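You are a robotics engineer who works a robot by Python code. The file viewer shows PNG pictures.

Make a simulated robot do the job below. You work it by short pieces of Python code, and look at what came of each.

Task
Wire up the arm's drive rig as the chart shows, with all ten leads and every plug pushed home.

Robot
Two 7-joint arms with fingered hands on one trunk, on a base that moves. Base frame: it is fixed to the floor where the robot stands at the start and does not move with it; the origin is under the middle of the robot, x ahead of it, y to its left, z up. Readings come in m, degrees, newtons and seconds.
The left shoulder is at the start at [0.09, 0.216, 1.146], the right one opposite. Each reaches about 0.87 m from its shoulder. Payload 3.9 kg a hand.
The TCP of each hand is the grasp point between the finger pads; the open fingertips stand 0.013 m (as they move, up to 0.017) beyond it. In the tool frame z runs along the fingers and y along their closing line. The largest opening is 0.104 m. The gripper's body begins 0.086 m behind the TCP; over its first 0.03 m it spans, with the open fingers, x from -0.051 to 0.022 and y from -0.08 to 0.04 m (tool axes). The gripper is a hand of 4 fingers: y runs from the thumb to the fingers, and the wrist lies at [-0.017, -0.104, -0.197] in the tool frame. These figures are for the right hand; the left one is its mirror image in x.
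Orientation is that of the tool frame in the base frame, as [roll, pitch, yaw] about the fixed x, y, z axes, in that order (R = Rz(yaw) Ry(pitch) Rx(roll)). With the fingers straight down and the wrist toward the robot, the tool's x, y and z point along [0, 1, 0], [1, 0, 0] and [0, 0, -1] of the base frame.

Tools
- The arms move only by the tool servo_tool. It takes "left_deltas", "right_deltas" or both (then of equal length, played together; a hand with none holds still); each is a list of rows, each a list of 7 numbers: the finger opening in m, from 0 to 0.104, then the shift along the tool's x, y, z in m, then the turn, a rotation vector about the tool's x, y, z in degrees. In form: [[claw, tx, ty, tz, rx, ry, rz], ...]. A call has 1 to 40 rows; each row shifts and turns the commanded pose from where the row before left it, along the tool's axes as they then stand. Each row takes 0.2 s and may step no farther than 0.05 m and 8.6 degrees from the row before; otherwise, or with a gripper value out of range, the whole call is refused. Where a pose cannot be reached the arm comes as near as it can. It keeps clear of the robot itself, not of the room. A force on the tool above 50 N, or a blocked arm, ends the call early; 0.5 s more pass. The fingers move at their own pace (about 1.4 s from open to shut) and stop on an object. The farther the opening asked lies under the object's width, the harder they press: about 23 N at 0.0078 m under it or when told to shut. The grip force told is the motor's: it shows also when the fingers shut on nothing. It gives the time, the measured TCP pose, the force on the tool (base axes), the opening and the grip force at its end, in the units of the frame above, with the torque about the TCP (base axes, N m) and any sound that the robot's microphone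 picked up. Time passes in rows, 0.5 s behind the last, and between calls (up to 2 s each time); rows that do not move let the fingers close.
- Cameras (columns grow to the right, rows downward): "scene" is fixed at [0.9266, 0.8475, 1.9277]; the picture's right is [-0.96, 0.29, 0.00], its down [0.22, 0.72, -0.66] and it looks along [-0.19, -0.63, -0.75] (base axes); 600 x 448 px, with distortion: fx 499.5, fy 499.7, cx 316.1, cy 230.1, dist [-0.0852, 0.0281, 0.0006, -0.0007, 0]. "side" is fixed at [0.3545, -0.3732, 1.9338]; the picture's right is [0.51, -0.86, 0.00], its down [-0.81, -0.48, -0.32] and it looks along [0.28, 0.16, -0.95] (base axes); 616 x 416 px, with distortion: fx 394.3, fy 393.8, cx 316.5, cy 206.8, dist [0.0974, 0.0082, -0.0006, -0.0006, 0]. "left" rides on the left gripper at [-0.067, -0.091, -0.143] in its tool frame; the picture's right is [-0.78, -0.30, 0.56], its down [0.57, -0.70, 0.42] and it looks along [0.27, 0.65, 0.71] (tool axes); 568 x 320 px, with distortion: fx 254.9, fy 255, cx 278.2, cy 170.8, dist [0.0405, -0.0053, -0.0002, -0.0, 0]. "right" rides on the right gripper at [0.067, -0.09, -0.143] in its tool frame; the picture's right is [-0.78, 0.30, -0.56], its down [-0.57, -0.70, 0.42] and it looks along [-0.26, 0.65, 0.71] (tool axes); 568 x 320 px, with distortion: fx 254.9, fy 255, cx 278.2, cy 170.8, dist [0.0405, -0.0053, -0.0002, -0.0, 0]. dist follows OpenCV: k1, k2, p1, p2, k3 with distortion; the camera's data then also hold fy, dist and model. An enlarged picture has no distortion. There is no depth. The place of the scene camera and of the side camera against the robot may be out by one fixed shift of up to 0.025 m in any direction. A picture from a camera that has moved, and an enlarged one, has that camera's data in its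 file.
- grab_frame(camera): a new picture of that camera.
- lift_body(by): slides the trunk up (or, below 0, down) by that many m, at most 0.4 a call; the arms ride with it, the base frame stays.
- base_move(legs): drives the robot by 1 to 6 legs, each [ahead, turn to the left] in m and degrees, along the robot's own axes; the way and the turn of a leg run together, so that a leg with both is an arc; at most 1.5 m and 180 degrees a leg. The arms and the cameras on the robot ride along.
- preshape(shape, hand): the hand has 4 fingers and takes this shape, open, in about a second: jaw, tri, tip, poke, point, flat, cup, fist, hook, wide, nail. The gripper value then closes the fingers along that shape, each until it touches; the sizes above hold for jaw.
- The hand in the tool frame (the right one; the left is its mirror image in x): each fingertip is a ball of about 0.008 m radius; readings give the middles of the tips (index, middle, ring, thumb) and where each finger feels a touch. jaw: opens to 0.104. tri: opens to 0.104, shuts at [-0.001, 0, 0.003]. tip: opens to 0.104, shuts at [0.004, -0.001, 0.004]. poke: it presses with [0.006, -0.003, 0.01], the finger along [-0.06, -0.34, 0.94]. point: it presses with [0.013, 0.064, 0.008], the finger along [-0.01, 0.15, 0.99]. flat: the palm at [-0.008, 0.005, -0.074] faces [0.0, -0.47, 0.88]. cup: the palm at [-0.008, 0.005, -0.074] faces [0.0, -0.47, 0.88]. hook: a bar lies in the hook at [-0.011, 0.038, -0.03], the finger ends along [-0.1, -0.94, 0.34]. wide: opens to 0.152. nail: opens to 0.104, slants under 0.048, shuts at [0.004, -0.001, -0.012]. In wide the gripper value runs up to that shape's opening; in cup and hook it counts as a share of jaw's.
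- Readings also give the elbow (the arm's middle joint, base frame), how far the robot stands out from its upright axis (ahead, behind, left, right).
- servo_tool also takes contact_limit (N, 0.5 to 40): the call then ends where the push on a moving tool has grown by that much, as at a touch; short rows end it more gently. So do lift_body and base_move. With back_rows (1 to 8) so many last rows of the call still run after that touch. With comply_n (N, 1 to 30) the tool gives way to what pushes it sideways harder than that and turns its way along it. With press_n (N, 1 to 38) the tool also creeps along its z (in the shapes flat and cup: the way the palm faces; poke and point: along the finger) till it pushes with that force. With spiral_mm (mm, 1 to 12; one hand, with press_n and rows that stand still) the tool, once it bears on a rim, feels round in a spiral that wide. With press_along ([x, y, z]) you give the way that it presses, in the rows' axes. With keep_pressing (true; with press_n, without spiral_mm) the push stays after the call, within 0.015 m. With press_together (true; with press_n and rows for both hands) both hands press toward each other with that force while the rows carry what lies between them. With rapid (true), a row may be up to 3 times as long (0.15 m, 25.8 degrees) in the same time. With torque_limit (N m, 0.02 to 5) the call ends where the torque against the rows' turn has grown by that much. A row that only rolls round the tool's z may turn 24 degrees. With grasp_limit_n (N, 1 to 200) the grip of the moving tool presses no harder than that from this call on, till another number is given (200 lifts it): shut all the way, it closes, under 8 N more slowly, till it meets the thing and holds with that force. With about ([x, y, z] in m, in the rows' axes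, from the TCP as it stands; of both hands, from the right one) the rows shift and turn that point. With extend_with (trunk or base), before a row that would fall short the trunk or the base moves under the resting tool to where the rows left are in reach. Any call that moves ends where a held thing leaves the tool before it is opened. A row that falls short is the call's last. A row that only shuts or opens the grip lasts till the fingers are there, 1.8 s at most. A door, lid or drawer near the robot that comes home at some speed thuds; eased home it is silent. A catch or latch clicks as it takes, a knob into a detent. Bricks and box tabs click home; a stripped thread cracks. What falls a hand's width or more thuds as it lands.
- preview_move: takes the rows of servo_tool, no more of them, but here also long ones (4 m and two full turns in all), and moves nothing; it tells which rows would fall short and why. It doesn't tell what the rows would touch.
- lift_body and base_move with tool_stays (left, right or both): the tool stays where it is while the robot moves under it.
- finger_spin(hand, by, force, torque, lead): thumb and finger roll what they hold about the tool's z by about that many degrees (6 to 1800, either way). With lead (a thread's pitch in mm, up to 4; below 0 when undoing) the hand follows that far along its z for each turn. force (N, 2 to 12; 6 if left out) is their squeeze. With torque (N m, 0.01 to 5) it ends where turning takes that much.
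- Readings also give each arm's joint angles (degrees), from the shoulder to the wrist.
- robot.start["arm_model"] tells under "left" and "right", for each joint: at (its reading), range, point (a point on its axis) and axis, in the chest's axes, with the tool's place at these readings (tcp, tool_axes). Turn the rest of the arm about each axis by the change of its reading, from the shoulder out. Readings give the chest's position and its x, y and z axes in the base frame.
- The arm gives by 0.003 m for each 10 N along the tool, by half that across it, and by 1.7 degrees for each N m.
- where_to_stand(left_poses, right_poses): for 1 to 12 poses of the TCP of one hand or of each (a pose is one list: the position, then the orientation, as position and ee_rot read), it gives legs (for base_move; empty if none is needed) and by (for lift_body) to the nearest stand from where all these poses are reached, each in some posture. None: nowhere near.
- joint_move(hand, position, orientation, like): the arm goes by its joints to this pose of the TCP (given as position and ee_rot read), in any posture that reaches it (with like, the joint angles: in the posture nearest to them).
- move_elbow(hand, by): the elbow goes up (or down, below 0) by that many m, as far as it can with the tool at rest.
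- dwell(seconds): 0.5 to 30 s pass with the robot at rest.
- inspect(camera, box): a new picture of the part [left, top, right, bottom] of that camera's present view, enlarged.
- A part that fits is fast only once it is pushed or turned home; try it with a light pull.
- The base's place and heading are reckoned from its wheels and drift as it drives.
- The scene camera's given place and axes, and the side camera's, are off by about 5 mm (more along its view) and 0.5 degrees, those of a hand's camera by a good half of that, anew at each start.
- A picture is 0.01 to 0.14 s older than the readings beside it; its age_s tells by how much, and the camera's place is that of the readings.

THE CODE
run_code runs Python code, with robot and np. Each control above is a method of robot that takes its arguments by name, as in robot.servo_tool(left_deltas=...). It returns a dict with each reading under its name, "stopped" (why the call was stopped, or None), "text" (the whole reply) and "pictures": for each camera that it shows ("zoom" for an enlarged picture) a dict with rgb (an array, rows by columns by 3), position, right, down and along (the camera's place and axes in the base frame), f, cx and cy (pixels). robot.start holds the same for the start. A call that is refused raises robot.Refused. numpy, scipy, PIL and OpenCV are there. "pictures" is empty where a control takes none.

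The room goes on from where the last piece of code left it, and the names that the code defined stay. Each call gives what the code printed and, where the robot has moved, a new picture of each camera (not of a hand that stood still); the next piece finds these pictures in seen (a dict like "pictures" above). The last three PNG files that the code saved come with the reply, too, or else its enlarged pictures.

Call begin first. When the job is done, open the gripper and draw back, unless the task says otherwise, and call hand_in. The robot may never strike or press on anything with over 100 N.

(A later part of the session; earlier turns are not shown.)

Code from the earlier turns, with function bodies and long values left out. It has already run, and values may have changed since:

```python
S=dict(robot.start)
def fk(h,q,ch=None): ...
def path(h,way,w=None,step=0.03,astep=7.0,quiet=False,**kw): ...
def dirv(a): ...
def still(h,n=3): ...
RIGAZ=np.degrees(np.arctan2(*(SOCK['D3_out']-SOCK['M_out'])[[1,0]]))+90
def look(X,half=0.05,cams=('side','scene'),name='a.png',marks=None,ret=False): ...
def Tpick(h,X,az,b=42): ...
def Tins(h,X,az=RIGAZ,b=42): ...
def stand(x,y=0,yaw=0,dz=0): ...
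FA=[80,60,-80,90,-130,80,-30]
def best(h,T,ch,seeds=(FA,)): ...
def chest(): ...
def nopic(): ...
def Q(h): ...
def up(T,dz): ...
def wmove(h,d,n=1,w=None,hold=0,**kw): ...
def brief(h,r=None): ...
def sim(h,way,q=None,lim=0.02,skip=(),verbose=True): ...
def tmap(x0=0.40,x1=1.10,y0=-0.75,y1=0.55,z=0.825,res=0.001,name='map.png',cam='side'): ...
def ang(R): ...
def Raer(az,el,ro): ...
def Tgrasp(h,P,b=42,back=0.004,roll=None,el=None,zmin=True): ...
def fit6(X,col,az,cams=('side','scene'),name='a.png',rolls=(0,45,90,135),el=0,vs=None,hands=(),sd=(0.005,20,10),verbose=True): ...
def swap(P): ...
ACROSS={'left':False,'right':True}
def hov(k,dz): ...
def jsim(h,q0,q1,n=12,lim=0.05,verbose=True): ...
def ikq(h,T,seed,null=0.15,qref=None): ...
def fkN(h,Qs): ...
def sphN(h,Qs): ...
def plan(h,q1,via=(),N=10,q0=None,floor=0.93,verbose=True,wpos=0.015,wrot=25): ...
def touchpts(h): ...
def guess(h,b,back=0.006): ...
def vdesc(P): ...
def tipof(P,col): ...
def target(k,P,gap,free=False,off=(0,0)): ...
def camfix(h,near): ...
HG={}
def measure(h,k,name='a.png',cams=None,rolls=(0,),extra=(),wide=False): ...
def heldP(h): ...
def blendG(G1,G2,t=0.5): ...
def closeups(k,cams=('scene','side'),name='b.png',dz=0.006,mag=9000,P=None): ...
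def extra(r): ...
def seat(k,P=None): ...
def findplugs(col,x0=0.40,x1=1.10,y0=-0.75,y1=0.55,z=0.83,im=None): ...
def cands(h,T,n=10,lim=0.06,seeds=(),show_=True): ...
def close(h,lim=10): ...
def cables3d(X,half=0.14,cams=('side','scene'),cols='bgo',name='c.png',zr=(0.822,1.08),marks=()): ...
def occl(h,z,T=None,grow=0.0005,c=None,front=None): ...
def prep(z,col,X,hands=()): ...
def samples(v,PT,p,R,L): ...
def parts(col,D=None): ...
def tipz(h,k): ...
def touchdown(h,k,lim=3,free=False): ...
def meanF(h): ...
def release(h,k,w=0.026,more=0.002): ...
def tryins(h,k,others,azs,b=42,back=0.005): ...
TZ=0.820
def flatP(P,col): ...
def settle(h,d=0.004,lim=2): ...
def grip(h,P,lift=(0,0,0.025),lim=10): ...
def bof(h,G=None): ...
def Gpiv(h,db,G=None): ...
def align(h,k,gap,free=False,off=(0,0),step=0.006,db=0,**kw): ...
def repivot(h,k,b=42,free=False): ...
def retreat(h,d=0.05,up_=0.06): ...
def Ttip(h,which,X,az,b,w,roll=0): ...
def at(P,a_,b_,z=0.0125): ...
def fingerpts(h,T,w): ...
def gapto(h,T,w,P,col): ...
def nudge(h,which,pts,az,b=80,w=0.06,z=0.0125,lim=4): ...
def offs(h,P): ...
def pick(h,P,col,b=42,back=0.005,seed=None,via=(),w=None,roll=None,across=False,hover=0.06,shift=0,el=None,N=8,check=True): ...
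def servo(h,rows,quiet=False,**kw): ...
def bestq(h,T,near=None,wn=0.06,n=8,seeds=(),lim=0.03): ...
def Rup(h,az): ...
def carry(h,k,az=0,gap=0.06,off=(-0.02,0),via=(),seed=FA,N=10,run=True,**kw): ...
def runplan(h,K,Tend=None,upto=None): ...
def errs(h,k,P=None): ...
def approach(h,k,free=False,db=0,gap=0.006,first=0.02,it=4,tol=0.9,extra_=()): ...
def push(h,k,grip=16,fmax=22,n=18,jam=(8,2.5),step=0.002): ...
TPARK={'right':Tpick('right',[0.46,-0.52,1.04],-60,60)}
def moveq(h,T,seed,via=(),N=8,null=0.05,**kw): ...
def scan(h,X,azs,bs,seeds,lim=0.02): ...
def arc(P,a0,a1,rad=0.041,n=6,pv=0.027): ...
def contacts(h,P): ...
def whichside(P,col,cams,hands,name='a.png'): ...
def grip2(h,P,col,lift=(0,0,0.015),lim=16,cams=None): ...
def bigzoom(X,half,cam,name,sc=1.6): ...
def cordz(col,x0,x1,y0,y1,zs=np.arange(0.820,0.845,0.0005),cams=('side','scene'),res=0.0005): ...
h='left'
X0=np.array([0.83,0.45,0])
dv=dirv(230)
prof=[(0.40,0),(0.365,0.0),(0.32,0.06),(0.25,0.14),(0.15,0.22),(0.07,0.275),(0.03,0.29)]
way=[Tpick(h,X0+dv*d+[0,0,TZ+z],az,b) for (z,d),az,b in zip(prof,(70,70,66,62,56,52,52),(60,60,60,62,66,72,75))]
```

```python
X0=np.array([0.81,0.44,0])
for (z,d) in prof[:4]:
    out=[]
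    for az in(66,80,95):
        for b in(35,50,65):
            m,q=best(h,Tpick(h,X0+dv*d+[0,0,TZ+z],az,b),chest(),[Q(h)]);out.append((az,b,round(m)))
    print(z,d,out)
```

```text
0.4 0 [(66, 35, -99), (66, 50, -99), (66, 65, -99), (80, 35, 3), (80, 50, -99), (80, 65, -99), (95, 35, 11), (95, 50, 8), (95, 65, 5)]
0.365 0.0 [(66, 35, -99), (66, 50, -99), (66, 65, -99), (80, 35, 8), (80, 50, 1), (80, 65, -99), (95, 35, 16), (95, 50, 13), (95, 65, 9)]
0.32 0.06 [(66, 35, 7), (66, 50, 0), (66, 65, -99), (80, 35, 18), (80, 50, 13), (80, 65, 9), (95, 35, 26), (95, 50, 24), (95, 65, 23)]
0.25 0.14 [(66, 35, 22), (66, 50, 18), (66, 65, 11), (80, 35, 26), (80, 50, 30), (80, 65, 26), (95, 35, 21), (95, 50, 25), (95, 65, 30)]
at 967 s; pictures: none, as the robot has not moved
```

```python
way=[Tpick(h,X0+dv*d+[0,0,TZ+z],az,b) for (z,d),az,b in zip(prof,(92,90,84,76,66,58,54),(42,42,45,52,60,70,75))]
q,m,e,w_=sim(h,[Tpick(h,[0.74,0.28,1.24],85,50)]+way,lim=0.03)
if e<0.003:
    r=path(h,[Tpick(h,[0.74,0.28,1.24],85,50)]+way[:1],step=0.012,astep=4,quiet=True);still(h,4)
    r=path(h,way[1:4],step=0.008,astep=3,quiet=True,contact_limit=4);brief(h,r)
look([0.74,0.36,0.86],0.16,cams=('scene','side'),name='a.png');nopic()
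```

```text
sim margin 7 err 0.0 q [  81   89  -93  124 -132   45 -129] {'drives': ('iPIP', 2), 'plate': ('itip', 20)}
left p=[0.7237, 0.3375, 1.0737] F=[-0.3, -0.5, -0.4] w=0.0 g=7.6 q=[95, 87, -79, 108, -127, 77, -146]
at 984 s; pictures: scene, left, side, a.png
```

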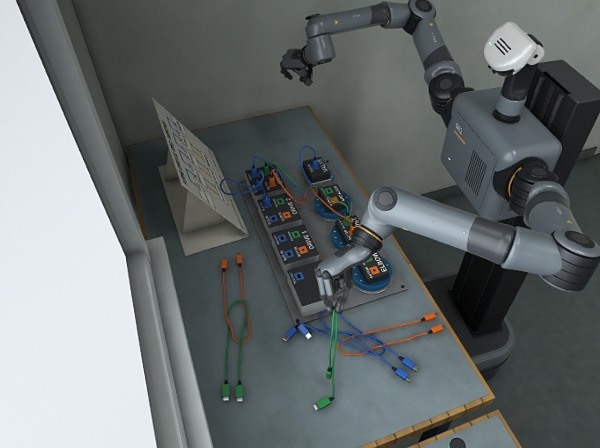

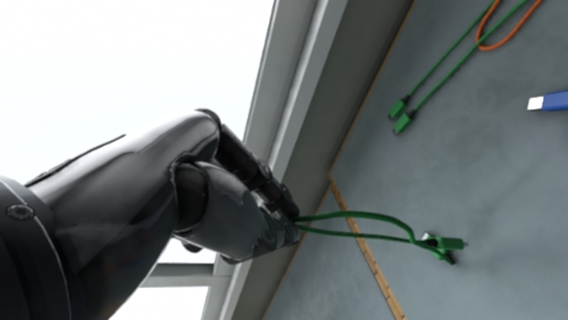

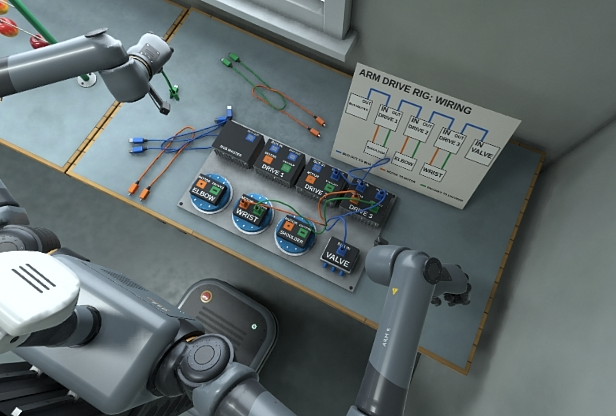

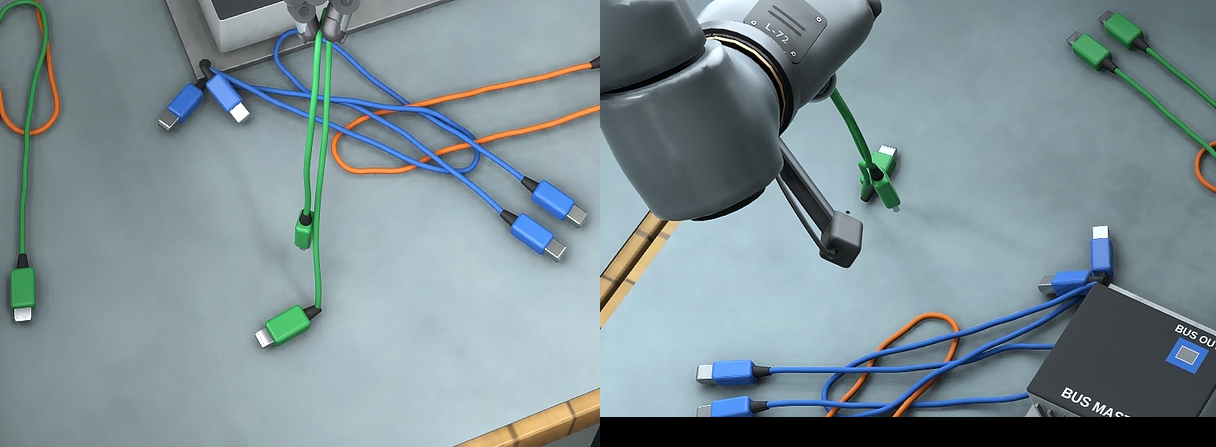

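```python
way=[Tpick(h,X,az,b) for X,az,b in(([0.72,0.335,1.045],74,53),([0.66,0.325,1.0],68,57),([0.625,0.30,0.94],62,63),([0.60,0.275,0.88],56,70),([0.595,0.265,0.845],54,74))]
q,m,e,w_=sim(h,way,lim=0.03)
if e<0.003:
    r=path(h,way,step=0.008,astep=3,quiet=True,contact_limit=4);brief(h,r)
look([0.72,0.36,0.84],0.16,cams=('scene','side'),name='a.png');nopic()
```

```text
sim margin 13 err 0.0 q [  68  100  -83  129 -133   40 -135] {}
left p=[0.5955, 0.2707, 0.8499] F=[0.1, 0.4, -0.4] w=0.0 g=7.4 q=[76, 100, -91, 130, -134, 38, -134]
at 997 s; pictures: scene, left, side, a.png
```

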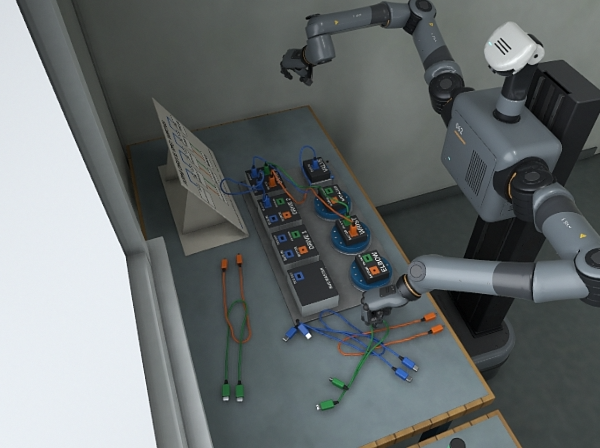

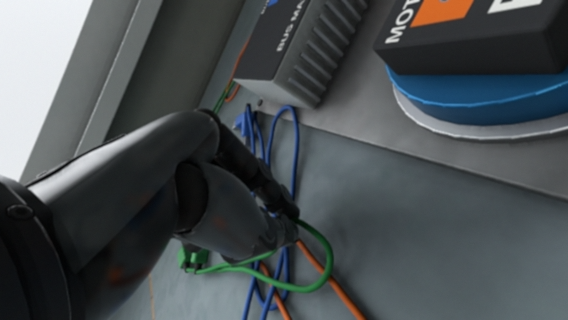

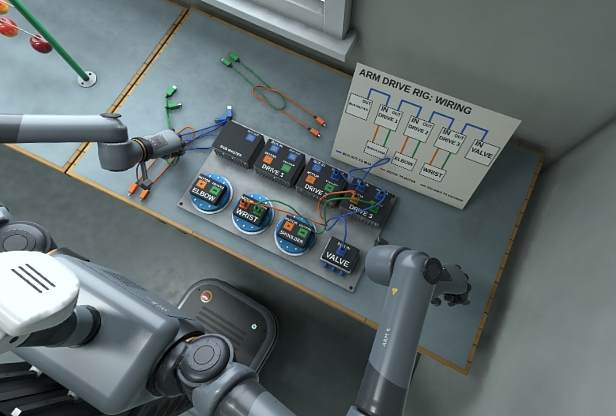

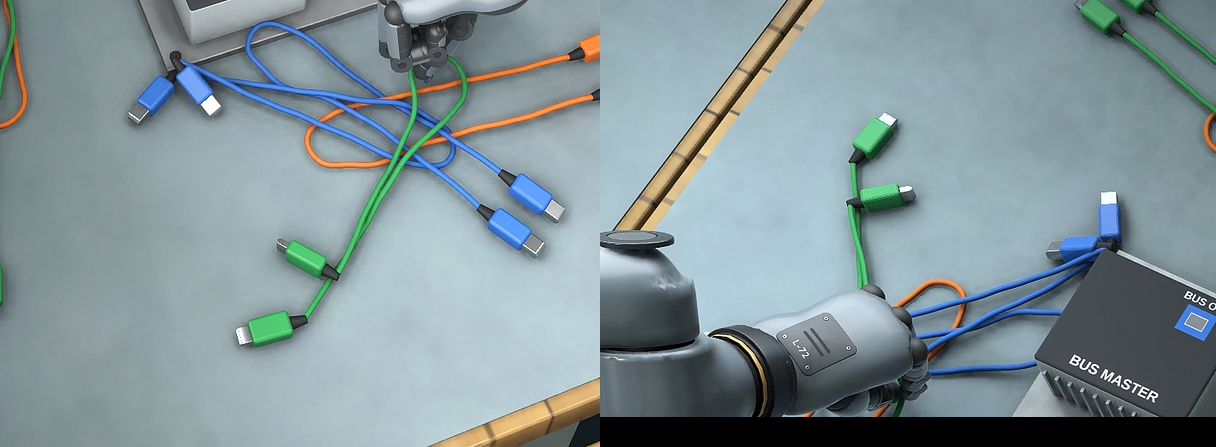

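```python
wmove(h,[0,0,-0.005],n=2,contact_limit=2.5)
servo(h,[[0.022,0,0,0,0,0,0]]*3,quiet=True);r=wmove(h,[0,0,0.06],n=8,contact_limit=3)
TPARK['left']=Tpick(h,[0.66,0.42,1.08],70,50)
moveq(h,TPARK['left'],[90,95,-79,115,-127,77,-146],N=4)
tmap(0.38,0.95,0.10,0.55,res=0.0006,name='map.png');look([0.70,0.34,0.83],0.13,cams=('side','scene'),name='a.png');nopic()
```

```text
plan cost 0.5 dev mm 2 zdev 1 margin 12 step 6.0 other 0.497 {}
left q [  87.  112.  -74.  118. -119.   61. -161.] wanted [  79.  111.  -65.  117. -119.   61. -160.]
at 1005 s; pictures: scene, left, side, map.png, a.png
```

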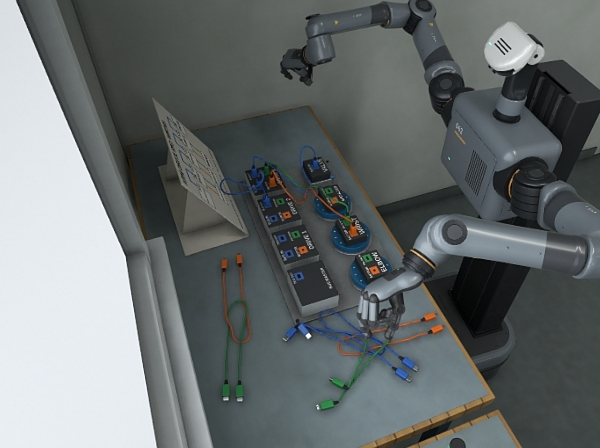

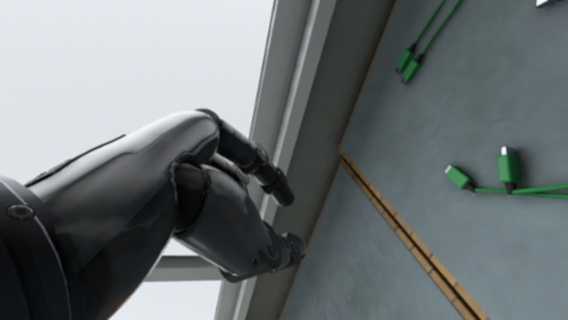

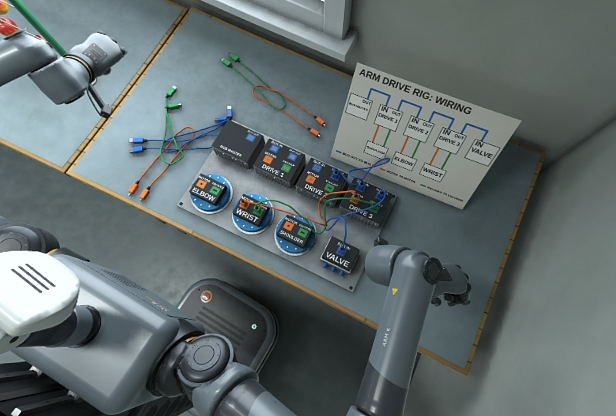

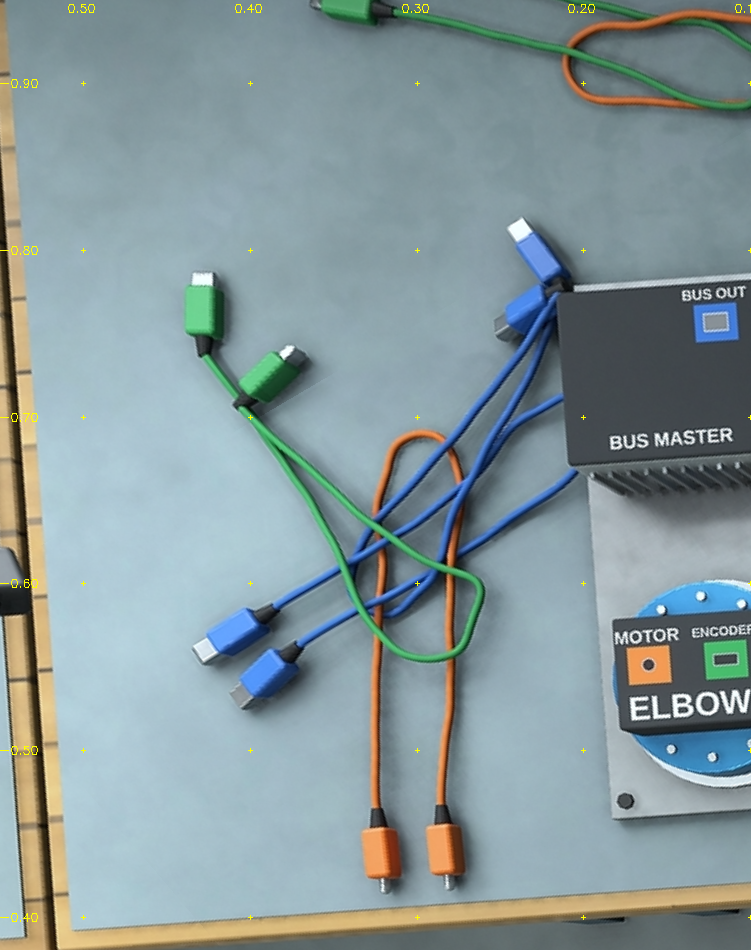

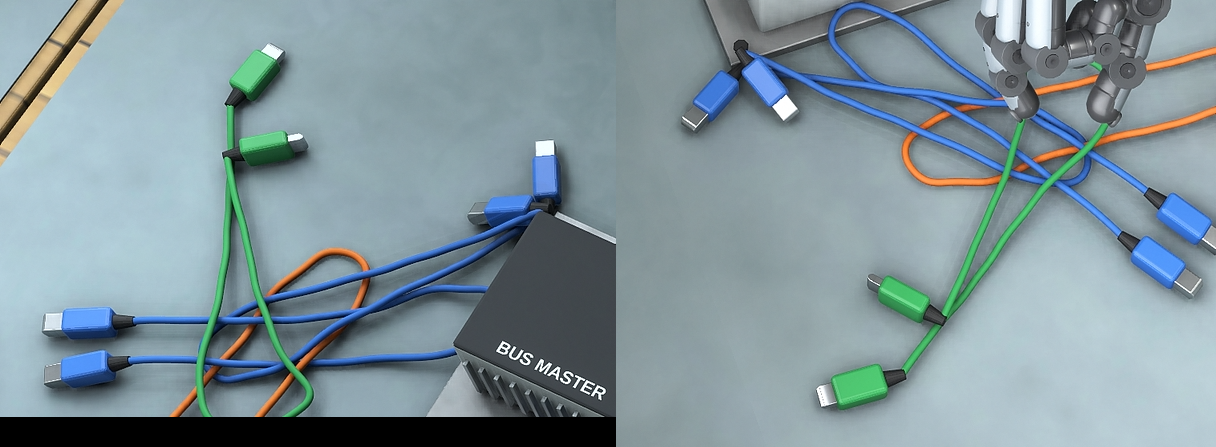

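```python
print({k_:S[k_] for k_ in S if 'stand' in k_ or 'robot' in k_ or 'trunk' in k_})
tryins('left','D2_in',['D2_enc'],[0]);tryins('left','D2_mot',['D2_enc','D2_in'],[0,20]);tryins('left','D1_in',['M_out'],[0]);tryins('left','D1_out',['M_out','D1_in'],[0])
tryins('left','EL_mot',['EL_enc'],[0,-30,30,50]);tryins('left','SH_enc',['SH_mot'],[0]);tryins('left','SH_mot',['SH_enc'],[0,-30,30,50])
ks=['M_out','D1_in','D1_enc','D2_in','D2_enc','EL_enc','EL_mot','SH_mot','SH_enc']
LS=[FA,[122,27,-112,114,-93,89,40]]
for st in[(0.113,0,0),(0.113,0,-20),(0.113,0,-30),(0.08,0,-25),(0.15,0,-20),(0.113,-0.1,0),(0.113,-0.1,-15),(0.113,-0.16,0)]:
    ch=stand(*st);print(st,[(k_,round(best('left',Tins('left',hov(k_,0.02),RIGAZ,48),ch,LS)[0])) for k_ in ks])
```

```text
{'trunk travel left (down, up)': [-0.578, 0.362], 'robot x, y, heading': [0.1162, -0.0029, 0.1], 'stands out': [0.587, 0.235, 0.567, 0.597]}
left D2_in 0 []
left D2_mot 0 []
left D2_mot 20 [('r:D2_enc', 'tMCP', 11)]
left D1_in 0 []
left D1_out 0 []
left EL_mot 0 [('p:EL_enc', 'tIP', 1), ('r:EL_enc', 'tIP', 5)]
left EL_mot -30 [('p:EL_enc', 'ttip', 9)]
left EL_mot 30 [('p:EL_enc', 'tIP', -1), ('r:EL_enc', 'tIP', 1)]
left EL_mot 50 [('p:EL_enc', 'tIP', 4), ('r:EL_enc', 'tMCP', 3)]
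left SH_enc 0 [('p:SH_mot', 'iDIP', 1), ('r:SH_mot', 'iDIP', 7)]
left SH_mot 0 [('p:SH_enc', 'tIP', 1), ('r:SH_enc', 'tIP', 5)]
left SH_mot -30 [('p:SH_enc', 'ttip', 9)]
left SH_mot 30 [('p:SH_enc', 'tIP', -1), ('r:SH_enc', 'tIP', 2)]
left SH_mot 50 [('p:SH_enc', 'tIP', 4), ('r:SH_enc', 'tMCP', 3)]
(0.113, 0, 0) [('M_out', 28), ('D1_in', 25), ('D1_enc', 22), ('D2_in', 6), ('D2_enc', -99), ('EL_enc', 26), ('EL_mot', 21), ('SH_mot', 13), ('SH_enc', 4)]
(0.113, 0, -20) [('M_out', 21), ('D1_in', 21), ('D1_enc', 20), ('D2_in', 18), ('D2_enc', 14), ('EL_enc', 13), ('EL_mot', 6), ('SH_mot', 17), ('SH_enc', 14)]
(0.113, 0, -30) [('M_out', 16), ('D1_in', 17), ('D1_enc', 17), ('D2_in', 18), ('D2_enc', 15), ('EL_enc', 5), ('EL_mot', -99), ('SH_mot', 17), ('SH_enc', 15)]
(0.08, 0, -25) [('M_out', 20), ('D1_in', 21), ('D1_enc', 20), ('D2_in', 19), ('D2_enc', 15), ('EL_enc', 12), ('EL_mot', 6), ('SH_mot', 17), ('SH_enc', 14)]
(0.15, 0, -20) [('M_out', 19), ('D1_in', 20), ('D1_enc', 20), ('D2_in', 18), ('D2_enc', 14), ('EL_enc', 9), ('EL_mot', 2), ('SH_mot', 17), ('SH_enc', 14)]
(0.113, -0.1, 0) [('M_out', 29), ('D1_in', 28), ('D1_enc', 26), ('D2_in', 24), ('D2_enc', 20), ('EL_enc', 14), ('EL_mot', 8), ('SH_mot', 22), ('SH_enc', 19)]
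(0.113, -0.1, -15) [('M_out', 23), ('D1_in', 23), ('D1_enc', 22), ('D2_in', 22), ('D2_enc', 20), ('EL_enc', 2), ('EL_mot', -99), ('SH_mot', 21), ('SH_enc', 19)]
(0.113, -0.16, 0) [('M_out', 31), ('D1_in', 29), ('D1_enc', 27), ('D2_in', 26), ('D2_enc', 23), ('EL_enc', 7), ('EL_mot', 3), ('SH_mot', 24), ('SH_enc', 22)]
at 1005 s; pictures: none, as the robot has not moved
```

```python
Pa=fit6([0.763,0.427,0.826],'g',0,name='a.png',rolls=(0,))
PS=[[80,79,-101,81,-118,96,-93],[68,100,-95,101,-147,3,-158],[70,100,-90,100,-135,45,-135],[73,84,-87,106,-113,33,-154]]
for yaw in(0,-20):
    ch=stand(0.113,0,yaw)
    for az in(0,20,40,60,80):
        print(yaw,az,[(b,round(m),None if q is None else q.round().astype(int).tolist()) for b in(45,55) for m,q in[best(h,Tpick(h,[0.755,0.43,0.83],az,b),ch,PS)]])
Tr=Tpick('right',[0.52,-0.42,1.12],-130,60);print(best('right',Tr,chest(),[Q('right')]));nopic()
```

```text
g p=[0.7621 0.426  0.8268] az=-0.7 el=0.3 roll=-4.7 ['side', 'scene'] [50.3 56.2] coarse 2018 alts [(107, -5)]
0 0 [(45, 2, [78, 83, -109, 70, -162, -42, -155]), (55, 1, [90, 76, -125, 65, -163, -46, -143])]
0 20 [(45, 9, [74, 90, -101, 86, -155, -15, -156]), (55, 7, [97, 82, -129, 80, -157, -21, -139])]
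0 40 [(45, 8, [48, 90, -67, 96, -156, 15, -154]), (55, 24, [94, 85, -123, 88, -140, 3, -148])]
0 60 [(45, 2, [57, 85, -74, 100, -162, 42, -137]), (55, 20, [65, 86, -82, 94, -144, 33, -144])]
0 80 [(45, 10, [83, 73, -103, 93, -154, 62, -119]), (55, 19, [78, 78, -96, 92, -145, 53, -125])]
-20 0 [(45, 8, [25, 109, -72, 75, -150, -49, -164]), (55, -99, None)]
-20 20 [(45, -99, None), (55, 16, [12, 116, -56, 87, -148, -26, -147])]
-20 40 [(45, -99, None), (55, 21, [73, 118, -110, 97, -142, -1, -151])]
-20 60 [(45, -99, None), (55, 8, [39, 115, -73, 106, -156, 27, -119])]
-20 80 [(45, 7, [29, 105, -57, 107, -157, 61, -117]), (55, 18, [27, 109, -55, 104, -146, 50, -118])]
(-99, None)
at 1005 s; pictures: a.png
```

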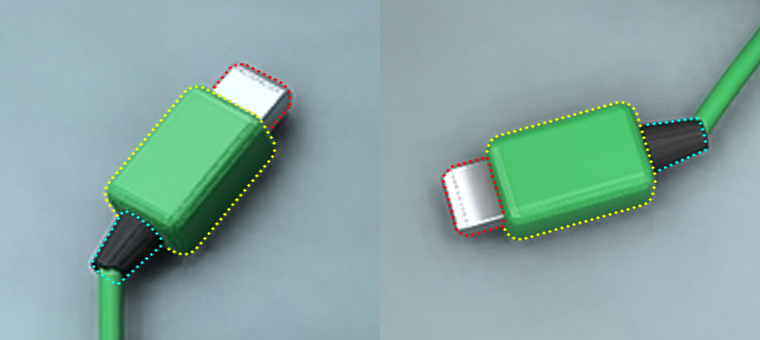

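```python
Pa=flatP(Pa,'g');ACROSS[h]=False
Pb2=fit6([0.72,0.383,0.829],'g',-48,name='a.png',rolls=(90,))
OC=[[0,80,-30,90,-50,-20,80],[-7,84,-24,100,-42,-7,69],[40,90,-70,90,20,40,20]]
for b in(42,48):
    T=Tgrasp(h,Pa,b=b,back=0.004,roll=2);print(b,'gap',gapto(h,T,0.026,Pb2,'g'));cands(h,T,n=10,lim=0.03,seeds=OC)
nopic()
```

```text
g p=[0.7221 0.3851 0.8296] az=-46.9 el=0.1 roll=-89.6 ['side', 'scene'] [51.7 51.9] coarse 1757 alts [(104, -90)]
42 gap 5.7
[ 15  61 -17  64 -48  50  42] 62 elbow [0.27 0.47 0.99] [('table', 'iPIP', 23)]
[ 17  66 -26  66 -38  46  38] 64 elbow [0.27 0.48 1.01] [('table', 'iPIP', 23)]
[ 30  80 -59  74  -1  38  19] 67 elbow [0.28 0.49 1.08] [('table', 'iPIP', 23)]
[ 35  82 -67  75   6  37  15] 65 elbow [0.29 0.49 1.09] [('table', 'iPIP', 23)]
[ 15  62 -19  64 -46  49  41] 62 elbow [0.27 0.47 0.99] [('table', 'iPIP', 23)]
[ 17  38  17  61 -89  69  49] 46 elbow [0.29 0.4  0.92] [('table', 'fore', 19)]
48 gap 8.6
[ 20  64 -24  62 -47  51  48] 60 elbow [0.28 0.47 1.01] [('table', 'iPIP', 26)]
[ 22  69 -33  64 -37  48  45] 62 elbow [0.28 0.48 1.03] [('table', 'iPIP', 26)]
[ 34  79 -61  70 -10  41  31] 68 elbow [0.29 0.49 1.08] [('table', 'iPIP', 26)]
[ 40  82 -71  72  -1  39  26] 65 elbow [0.3  0.49 1.1 ] [('table', 'iPIP', 26)]
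[  16   44   10   83   86  -68 -102] 47 elbow [0.29 0.42 0.94] [('table', 'iPIP', 26)]
[ 92  20 146  81 127  93  -6] 1 elbow [0.49 0.25 1.14] [('table', 'iPIP', 26)]
at 1005 s; pictures: a.png
```

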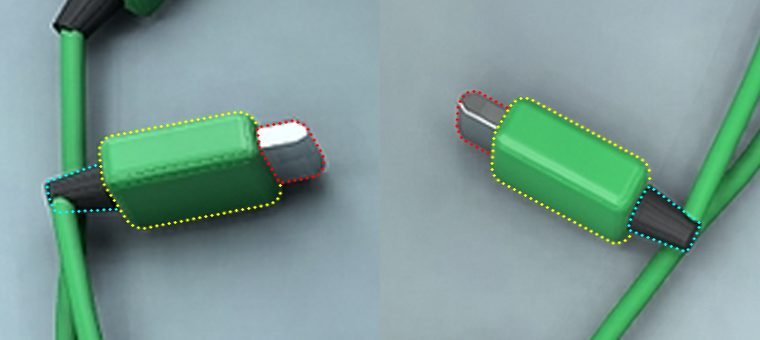

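```python
Pe=(np.r_[Pb2[0][:2],TZ+0.009],Raer(-46.9,0,-90))
T=Tgrasp(h,swap(Pe),b=45,back=0.005,roll=2);print('gap to a',gapto(h,T,0.02,Pa,'g'));cands(h,T,n=10,lim=0.03,seeds=OC)
for k_ in('EL_enc','D2_enc'):
    T=Tins(h,hov(k_,0.02),RIGAZ-90,45);print(k_);cands(h,T,n=10,lim=0.02,seeds=OC+[FA])
```

```text
gap to a 11.6
[ 50  54 -58  21 -35 102   9] 13 elbow [0.39 0.41 1.04] [('table', 'iPIP', 25), ('pole', 'fore2', 14)]
[ 51  56 -67  23 -27 100   8] 15 elbow [0.39 0.42 1.04] [('table', 'iPIP', 25), ('pole', 'fore2', 14)]
[ 54  58 -81  26 -15  98   6] 17 elbow [0.39 0.42 1.05] [('table', 'iPIP', 25), ('pole', 'fore2', 14)]
[ 52  57 -73  24 -22  99   7] 16 elbow [0.39 0.42 1.05] [('table', 'iPIP', 25), ('pole', 'fore2', 14)]
[  41   43    8   46   92 -111 -143] 4 elbow [0.39 0.4  1.  ] [('table', 'iPIP', 25), ('pole', 'fore2', 14)]
EL_enc
[  39   93  -50  138 -126   36  -70] 6 elbow [0.27 0.5  1.15] [('EL', 'rPIP', 9)]
D2_enc
[ 46  10 -52  92  16 -68 105] 33 elbow [0.41 0.22 0.94] [('drives', 'rPIP', 9), ('EL', 'fore', 15), ('p:D2_out', 'iDIP', -2), ('r:D2_out', 'iDIP', 4)]
[ 47  10 -52  92  16 -68 106] 33 elbow [0.42 0.22 0.94] [('drives', 'rPIP', 9), ('EL', 'fore', 16), ('p:D2_out', 'iDIP', -2), ('r:D2_out', 'iDIP', 4)]
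[ 46   9 -51  92  15 -68 104] 32 elbow [0.41 0.21 0.94] [('drives', 'rPIP', 9), ('EL', 'fore', 14), ('p:D2_out', 'iDIP', -2), ('r:D2_out', 'iDIP', 4)]
[  91   29  -88   80 -123   41  -56] 41 elbow [0.49 0.25 1.16] [('drives', 'rPIP', 9), ('p:D2_out', 'iDIP', -2), ('r:D2_out', 'iDIP', 4)]
[  91   29  -88   80 -123   41  -56] 41 elbow [0.49 0.25 1.16] [('drives', 'rPIP', 9), ('p:D2_out', 'iDIP', -2), ('r:D2_out', 'iDIP', 4)]
[ 54  18 -61  93  22 -64 116] 41 elbow [0.44 0.25 0.98] [('drives', 'rPIP', 9), ('p:D2_out', 'iDIP', -2), ('r:D2_out', 'iDIP', 4)]
at 1005 s; pictures: none, as the robot has not moved
```

```python
ACROSS[h]=False
T=Tgrasp(h,Pa,b=45,back=0.004,roll=2)
servo(h,[[0.025,0,0,0,0,0,0]],quiet=True)
q1=ikq(h,up(T,0.10),[45,85,-72,80,0,40,25],0.02);K=plan(h,q1,via=[(0.72,0.36,1.10)],N=12);print(K.round())
```

```text
plan cost 11.4 dev mm 5 zdev 12 margin 11 step 27.0 other 0.483 {}
[[  87.  112.  -74.  118. -120.   61. -161.]
 [  91.  105.  -76.  118. -129.   71. -139.]
 [  95.   99.  -79.  118. -136.   82. -117.]
 [  97.   92.  -82.  116. -141.   91.  -96.]
 [  99.   86.  -83.  113. -141.   98.  -74.]
 [  98.   83.  -85.  107. -136.  102.  -53.]
 [  96.   80.  -85.  100. -128.  102.  -33.]
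 [  93.   80.  -84.   92. -115.   98.  -15.]
 [  88.   82.  -81.   84.  -98.   89.    0.]
 [  81.   86.  -78.   78.  -78.   78.   13.]
 [  70.   89.  -76.   75.  -55.   65.   22.]
 [  58.   91.  -73.   76.  -30.   52.   28.]
 [  46.   92.  -69.   80.   -3.   40.   33.]]
at 1006 s; pictures: scene, side
```

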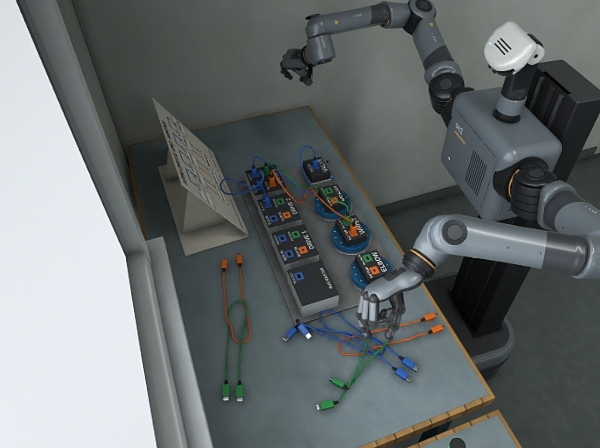

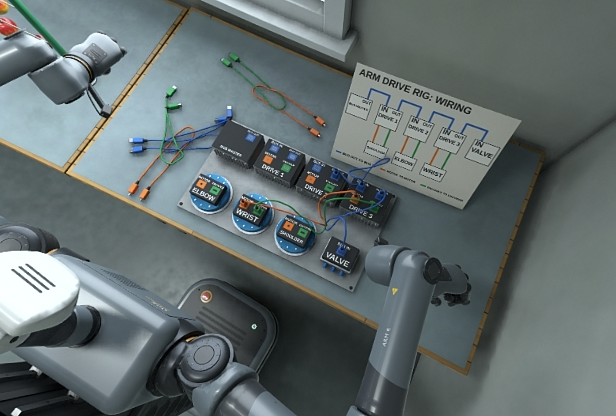

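```python
runplan(h,K,up(T,0.10))
T=pick(h,Pa,'g',b=45,back=0.004,w=0.025,hover=0.05)
look(Pa[0],0.04,cams=('scene','left','side'),name='a.png');nopic()
```

```text
left q [ 42.  91. -64.  79.  -6.  40.  35.] wanted [ 46.  92. -69.  80.  -3.  40.  33.] 
sim margin 61 err 0.0 q [ 34  80 -63  72  -3  39  23] {}
at [ 1.2  0.2 -0.5] tips z [0.8308 0.8311]
tips z [0.8298 0.8301]
plug centre from pinch: ahead 4.7 left -0.9 up -4.4
at 1026 s; pictures: scene, left, side, a.png
```

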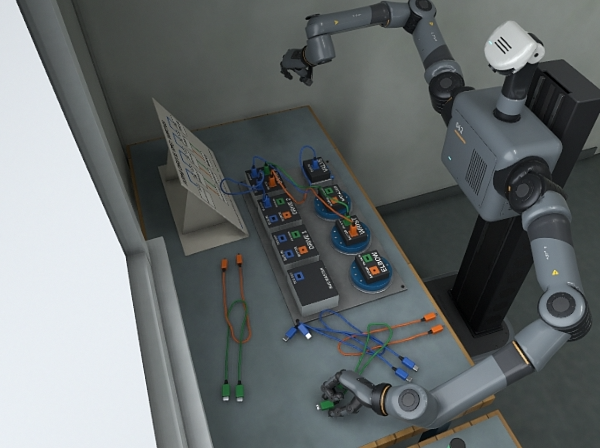

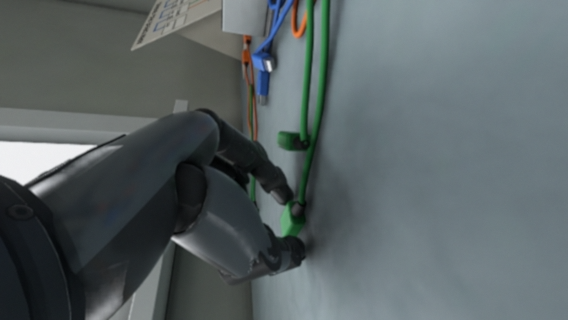

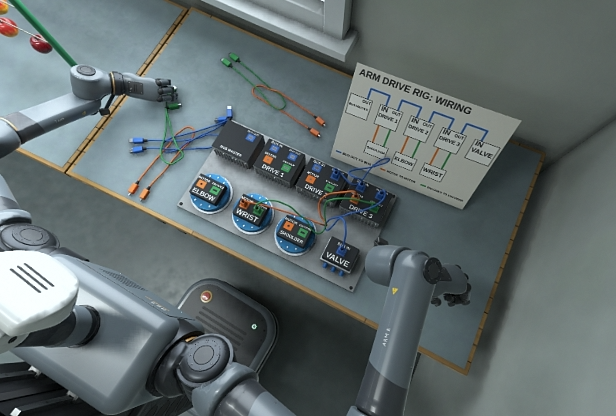

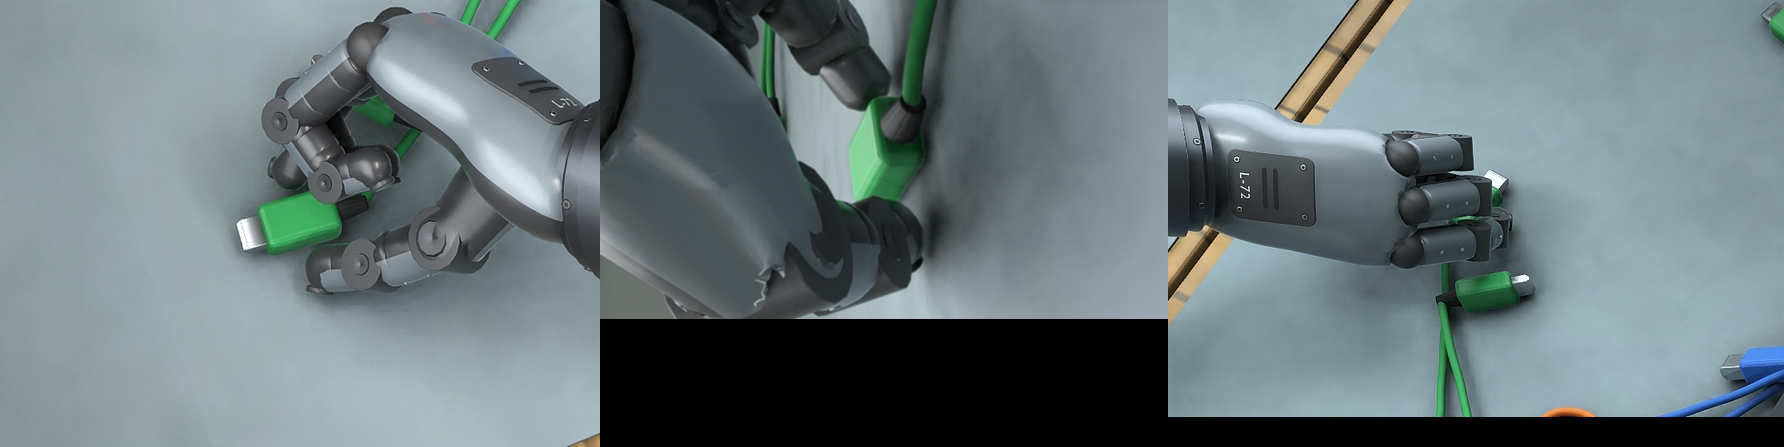

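```python
ok=grip2(h,Pa,'g',cams=('left','scene'));brief(h);nopic()
```

```text
tips z [0.8298 0.8297] [-0.68  0.34  2.21] plug centre from pinch: ahead 5.1 left -0.6 up -4.1
left p=[0.7588, 0.429, 0.8347] F=[0.7, -0.6, 2.3] w=0.0142 g=12.6 q=[35, 81, -65, 73, -1, 38, 22] | left_touch: [[-0.0069, 0.0115, 0.006], -, -, [0.0, -0.0069, 0.0019]]
contact span 18.6 (array([-0.007 ,  0.0085,  0.0043]), array([-0.0023, -0.0095,  0.0035]))
g p=[0.7635 0.4256 0.8386] az=-1.0 el=0.5 roll=4.3 ['left', 'scene'] [15.3 39.6] alts [(55, 4)]
contacts [array([-4.8, -7.5,  4.1]), array([-5.4,  9.4,  4.1])] b 45
left p=[0.7603, 0.4305, 0.8482] F=[0.4, 0.1, -0.2] w=0.0127 g=7.0 q=[36, 82, -65, 74, -2, 38, 24]
at 1034 s; pictures: scene, left, side, a.png
```

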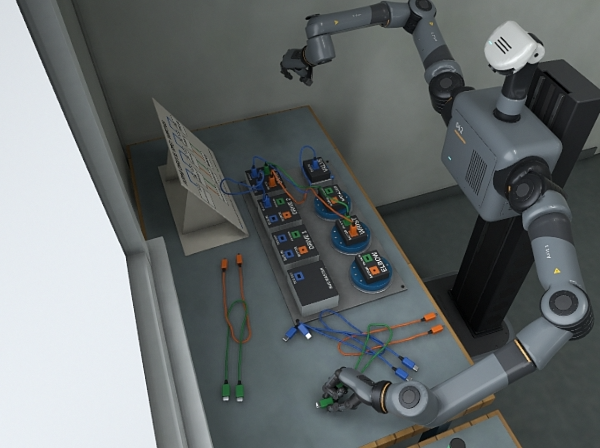

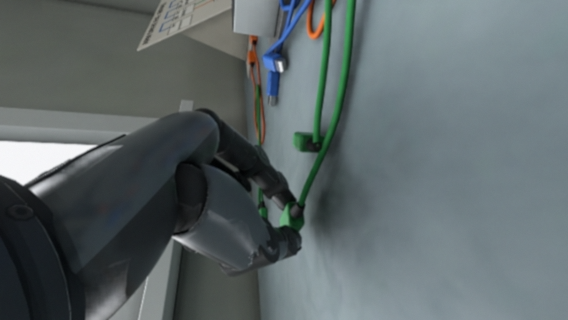

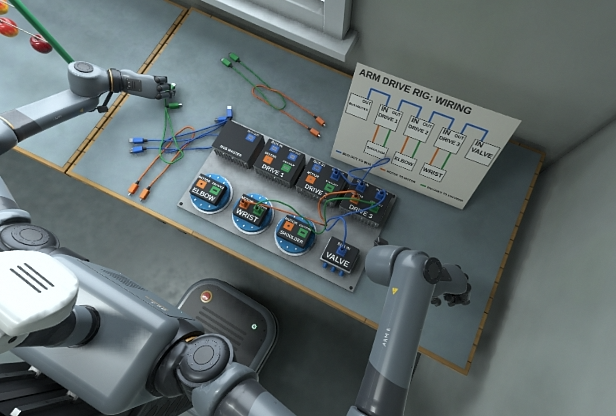

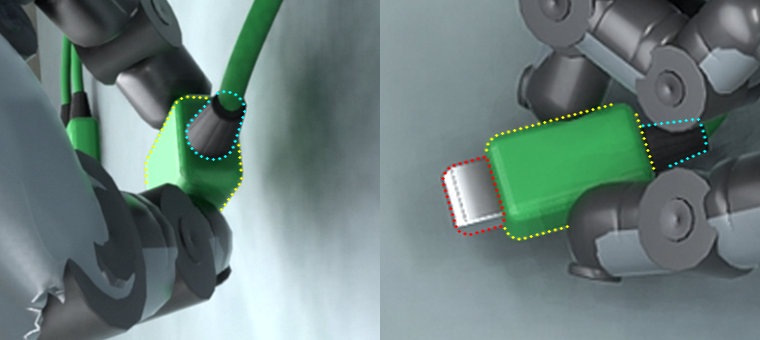

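```python
r=wmove(h,[-0.02,-0.01,0.08],n=8,contact_limit=4)
k='EL_enc'
carry(h,k,az=0,gap=0.06,off=(0,0.01),via=[(0.66,0.37,0.99),(0.59,0.24,1.01)],seed=[122,27,-112,114,-93,89,40],N=10,run=False);print(carry.K.round())
for q in carry.K:
    T=fk(h,q);P_=(T[0]+T[1]@HG[h][0],T[1]@HG[h][1]);print(P_[0].round(2),np.round(ang(P_[1])[:2]),end='; ')
```

```text
ins q [ 120.   27. -115.  114.  -90.   90.   48.] margin 25
plan cost 3.8 dev mm 4 zdev 4 margin 21 step 17.0 other 0.254 {}
[[  37.   94.  -62.   86.   -3.   37.   32.]
 [  47.  100.  -69.   90.  -16.   44.   35.]
 [  58.  104.  -75.   94.  -29.   51.   38.]
 [  69.  106.  -79.   98.  -41.   58.   41.]
 [  80.  104.  -84.  103.  -52.   65.   43.]
 [  91.  100.  -89.  108.  -61.   72.   45.]
 [ 101.   94.  -94.  113.  -68.   79.   47.]
 [ 109.   84.  -99.  116.  -74.   85.   47.]
 [ 115.   71. -104.  118.  -79.   89.   46.]
 [ 121.   55. -108.  119.  -83.   92.   44.]
 [ 127.   38. -111.  119.  -86.   94.   41.]]
[0.74 0.41 0.92] [-1.  0.]; [0.71 0.4  0.94] [-12.  -2.]; [0.68 0.38 0.97] [-22.  -6.]; [0.66 0.36 0.99] [-30. -11.]; [0.64 0.32 0.99] [-40. -17.]; [0.62 0.29 1.  ] [-49. -25.]; [0.6  0.25 1.  ] [-57. -35.]; [0.58 0.21 1.  ] [-66. -47.]; [0.57 0.18 0.99] [-76. -60.]; [0.56 0.14 0.98] [-87. -75.]; code45:6: RuntimeWarning: invalid value encountered in arcsin
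  roll=(np.degrees(np.arctan2(R[2,1],R[2,2]))+90)%180-90;return azof(R),float(np.degrees(np.arcsin(R[2,0]))),float(roll)
[0.54 0.1  0.97] [43. nan];
at 1038 s; pictures: scene, left, side
```

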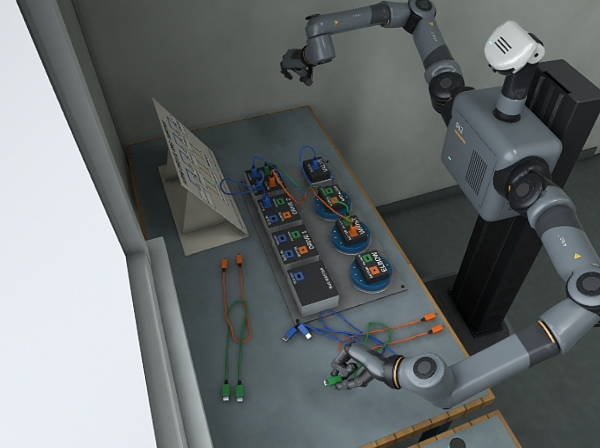

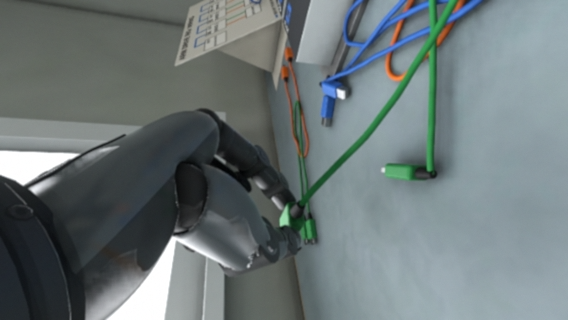

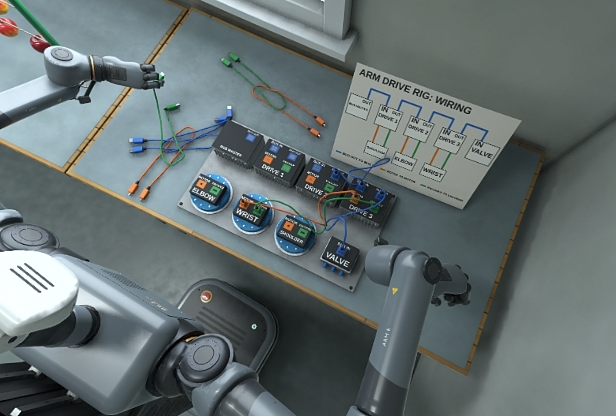

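```python
carry(h,k,az=0,gap=0.08,off=(0,0.01),via=[(0.68,0.37,1.03),(0.61,0.25,1.08)],seed=[122,27,-112,114,-93,89,40],N=10,run=True)
still(h);print(touchpts(h),meanF(h))
look([0.62,0.25,0.88],0.2,cams=('scene','side'),name='b.png');P=measure(h,k,wide=True);print(contacts(h,P));nopic()
```

```text
ins q [ 120.   27. -115.  114.  -90.   90.   48.] margin 25
plan cost 3.8 dev mm 3 zdev 3 margin 20 step 17.0 other 0.251 {}
left q [ 127.   40. -109.  120.  -85.   97.   39.] wanted [ 129.   40. -110.  120.  -84.   95.   39.] 
(array([-0.0056,  0.009 ,  0.0038]), array([-0.0002, -0.0076,  0.0028])) [-0.21  0.15  0.  ]
no camfix left
EL_enc: tip dx 0.9 dy 9.8 dz 81.4 | lean x 0.7 y 2.8 twist 4.3 | b 44 ['left', 'scene', 'side'] [17.  21.6  0.6] g 7.0
[array([-3.5, -9.5,  3.5]), array([-4.3,  7.9,  5.3])]
at 1049 s; pictures: scene, left, side, b.png, a.png
```

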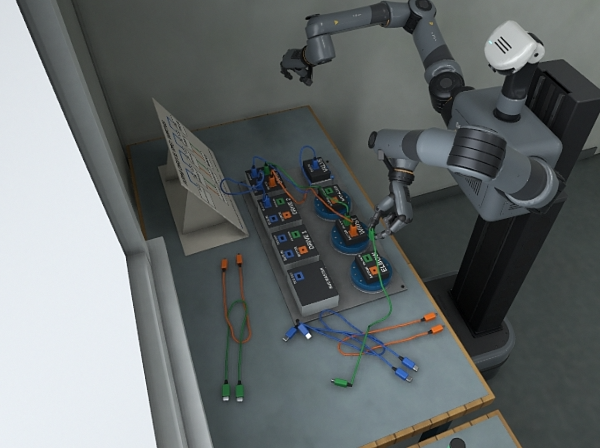

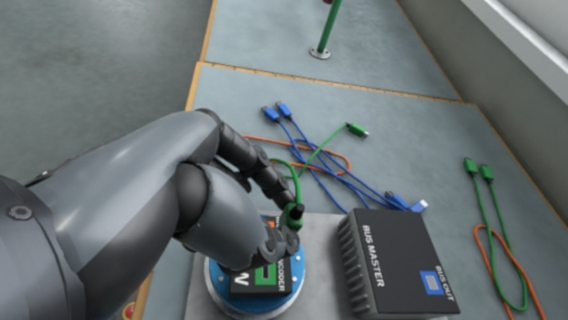

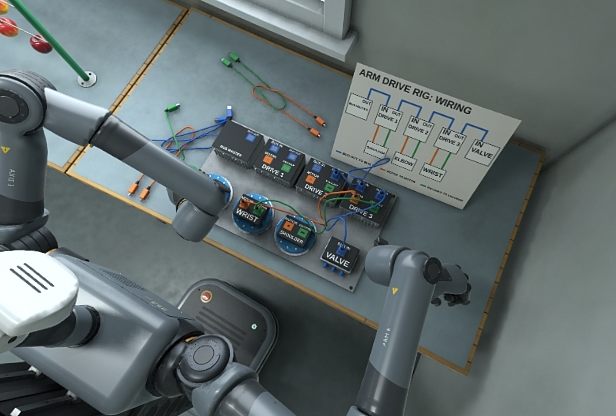

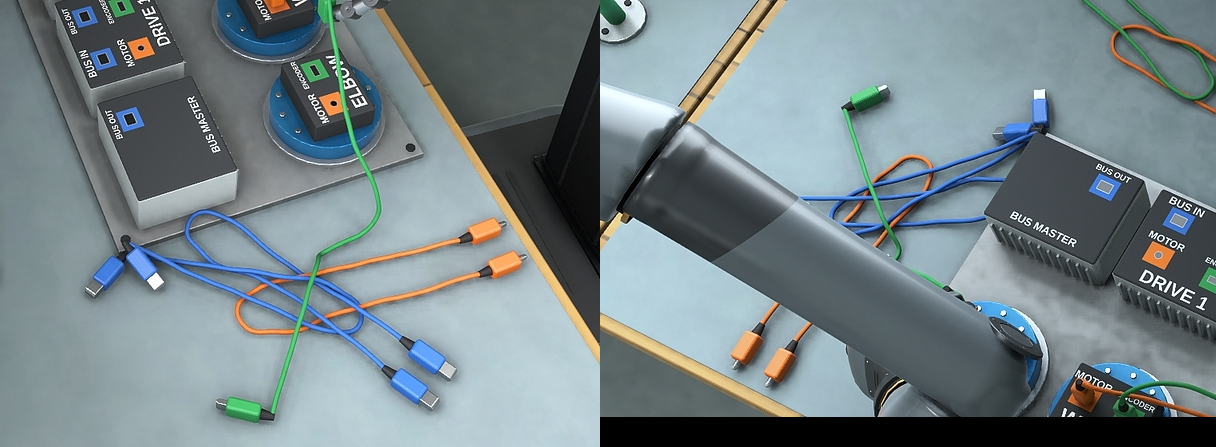

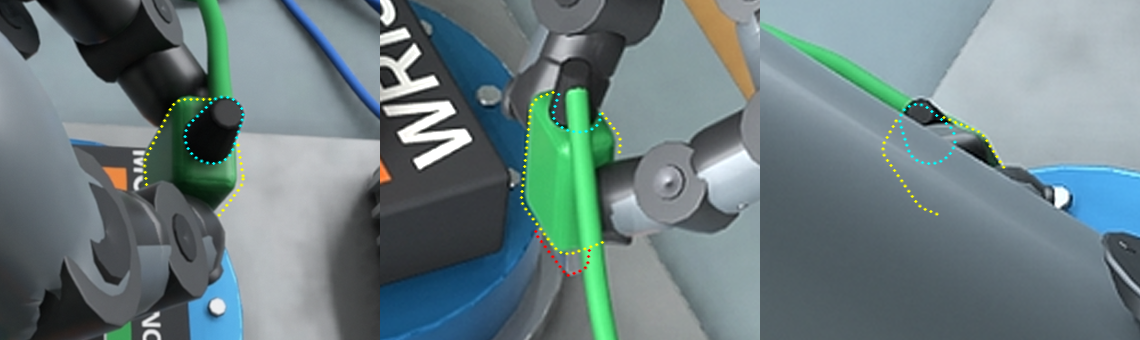

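```python
def measure_cams(c):
    measure.__defaults__=('a.png',c,(0,),(),False)
measure_cams(('left','scene'))
ok=approach(h,k,tol=0.8)
print(ok)
if ok:touchdown(h,k)
closeups(k,cams=('scene','left'));nopic()
```

```text
no camfix left
EL_enc: tip dx -0.9 dy 0.5 dz 18.8 | lean x -1.2 y 0.4 twist -2.0 | b 46 ['left', 'scene'] [23.8 12.5] g 6.7
no camfix left
EL_enc: tip dx 0.4 dy 1.4 dz 5.9 | lean x 0.3 y 1.1 twist -2.6 | b 46 ['left', 'scene'] [24.5 10.3] g 7.2
no camfix left
EL_enc: tip dx -0.7 dy 1.4 dz 4.7 | lean x -0.0 y 1.2 twist -2.2 | b 46 ['left', 'scene'] [24.2  0.9] g 7.2
no camfix left
EL_enc: tip dx -0.1 dy -0.5 dz 6.2 | lean x 0.2 y 1.3 twist -3.4 | b 46 ['left', 'scene'] [24.3  7.6] g 7.1
True
touch: tip z -1.9 [-0.2, -0.6, 1.7] stopped
at 1058 s; pictures: scene, left, side, a.png, b.png
```

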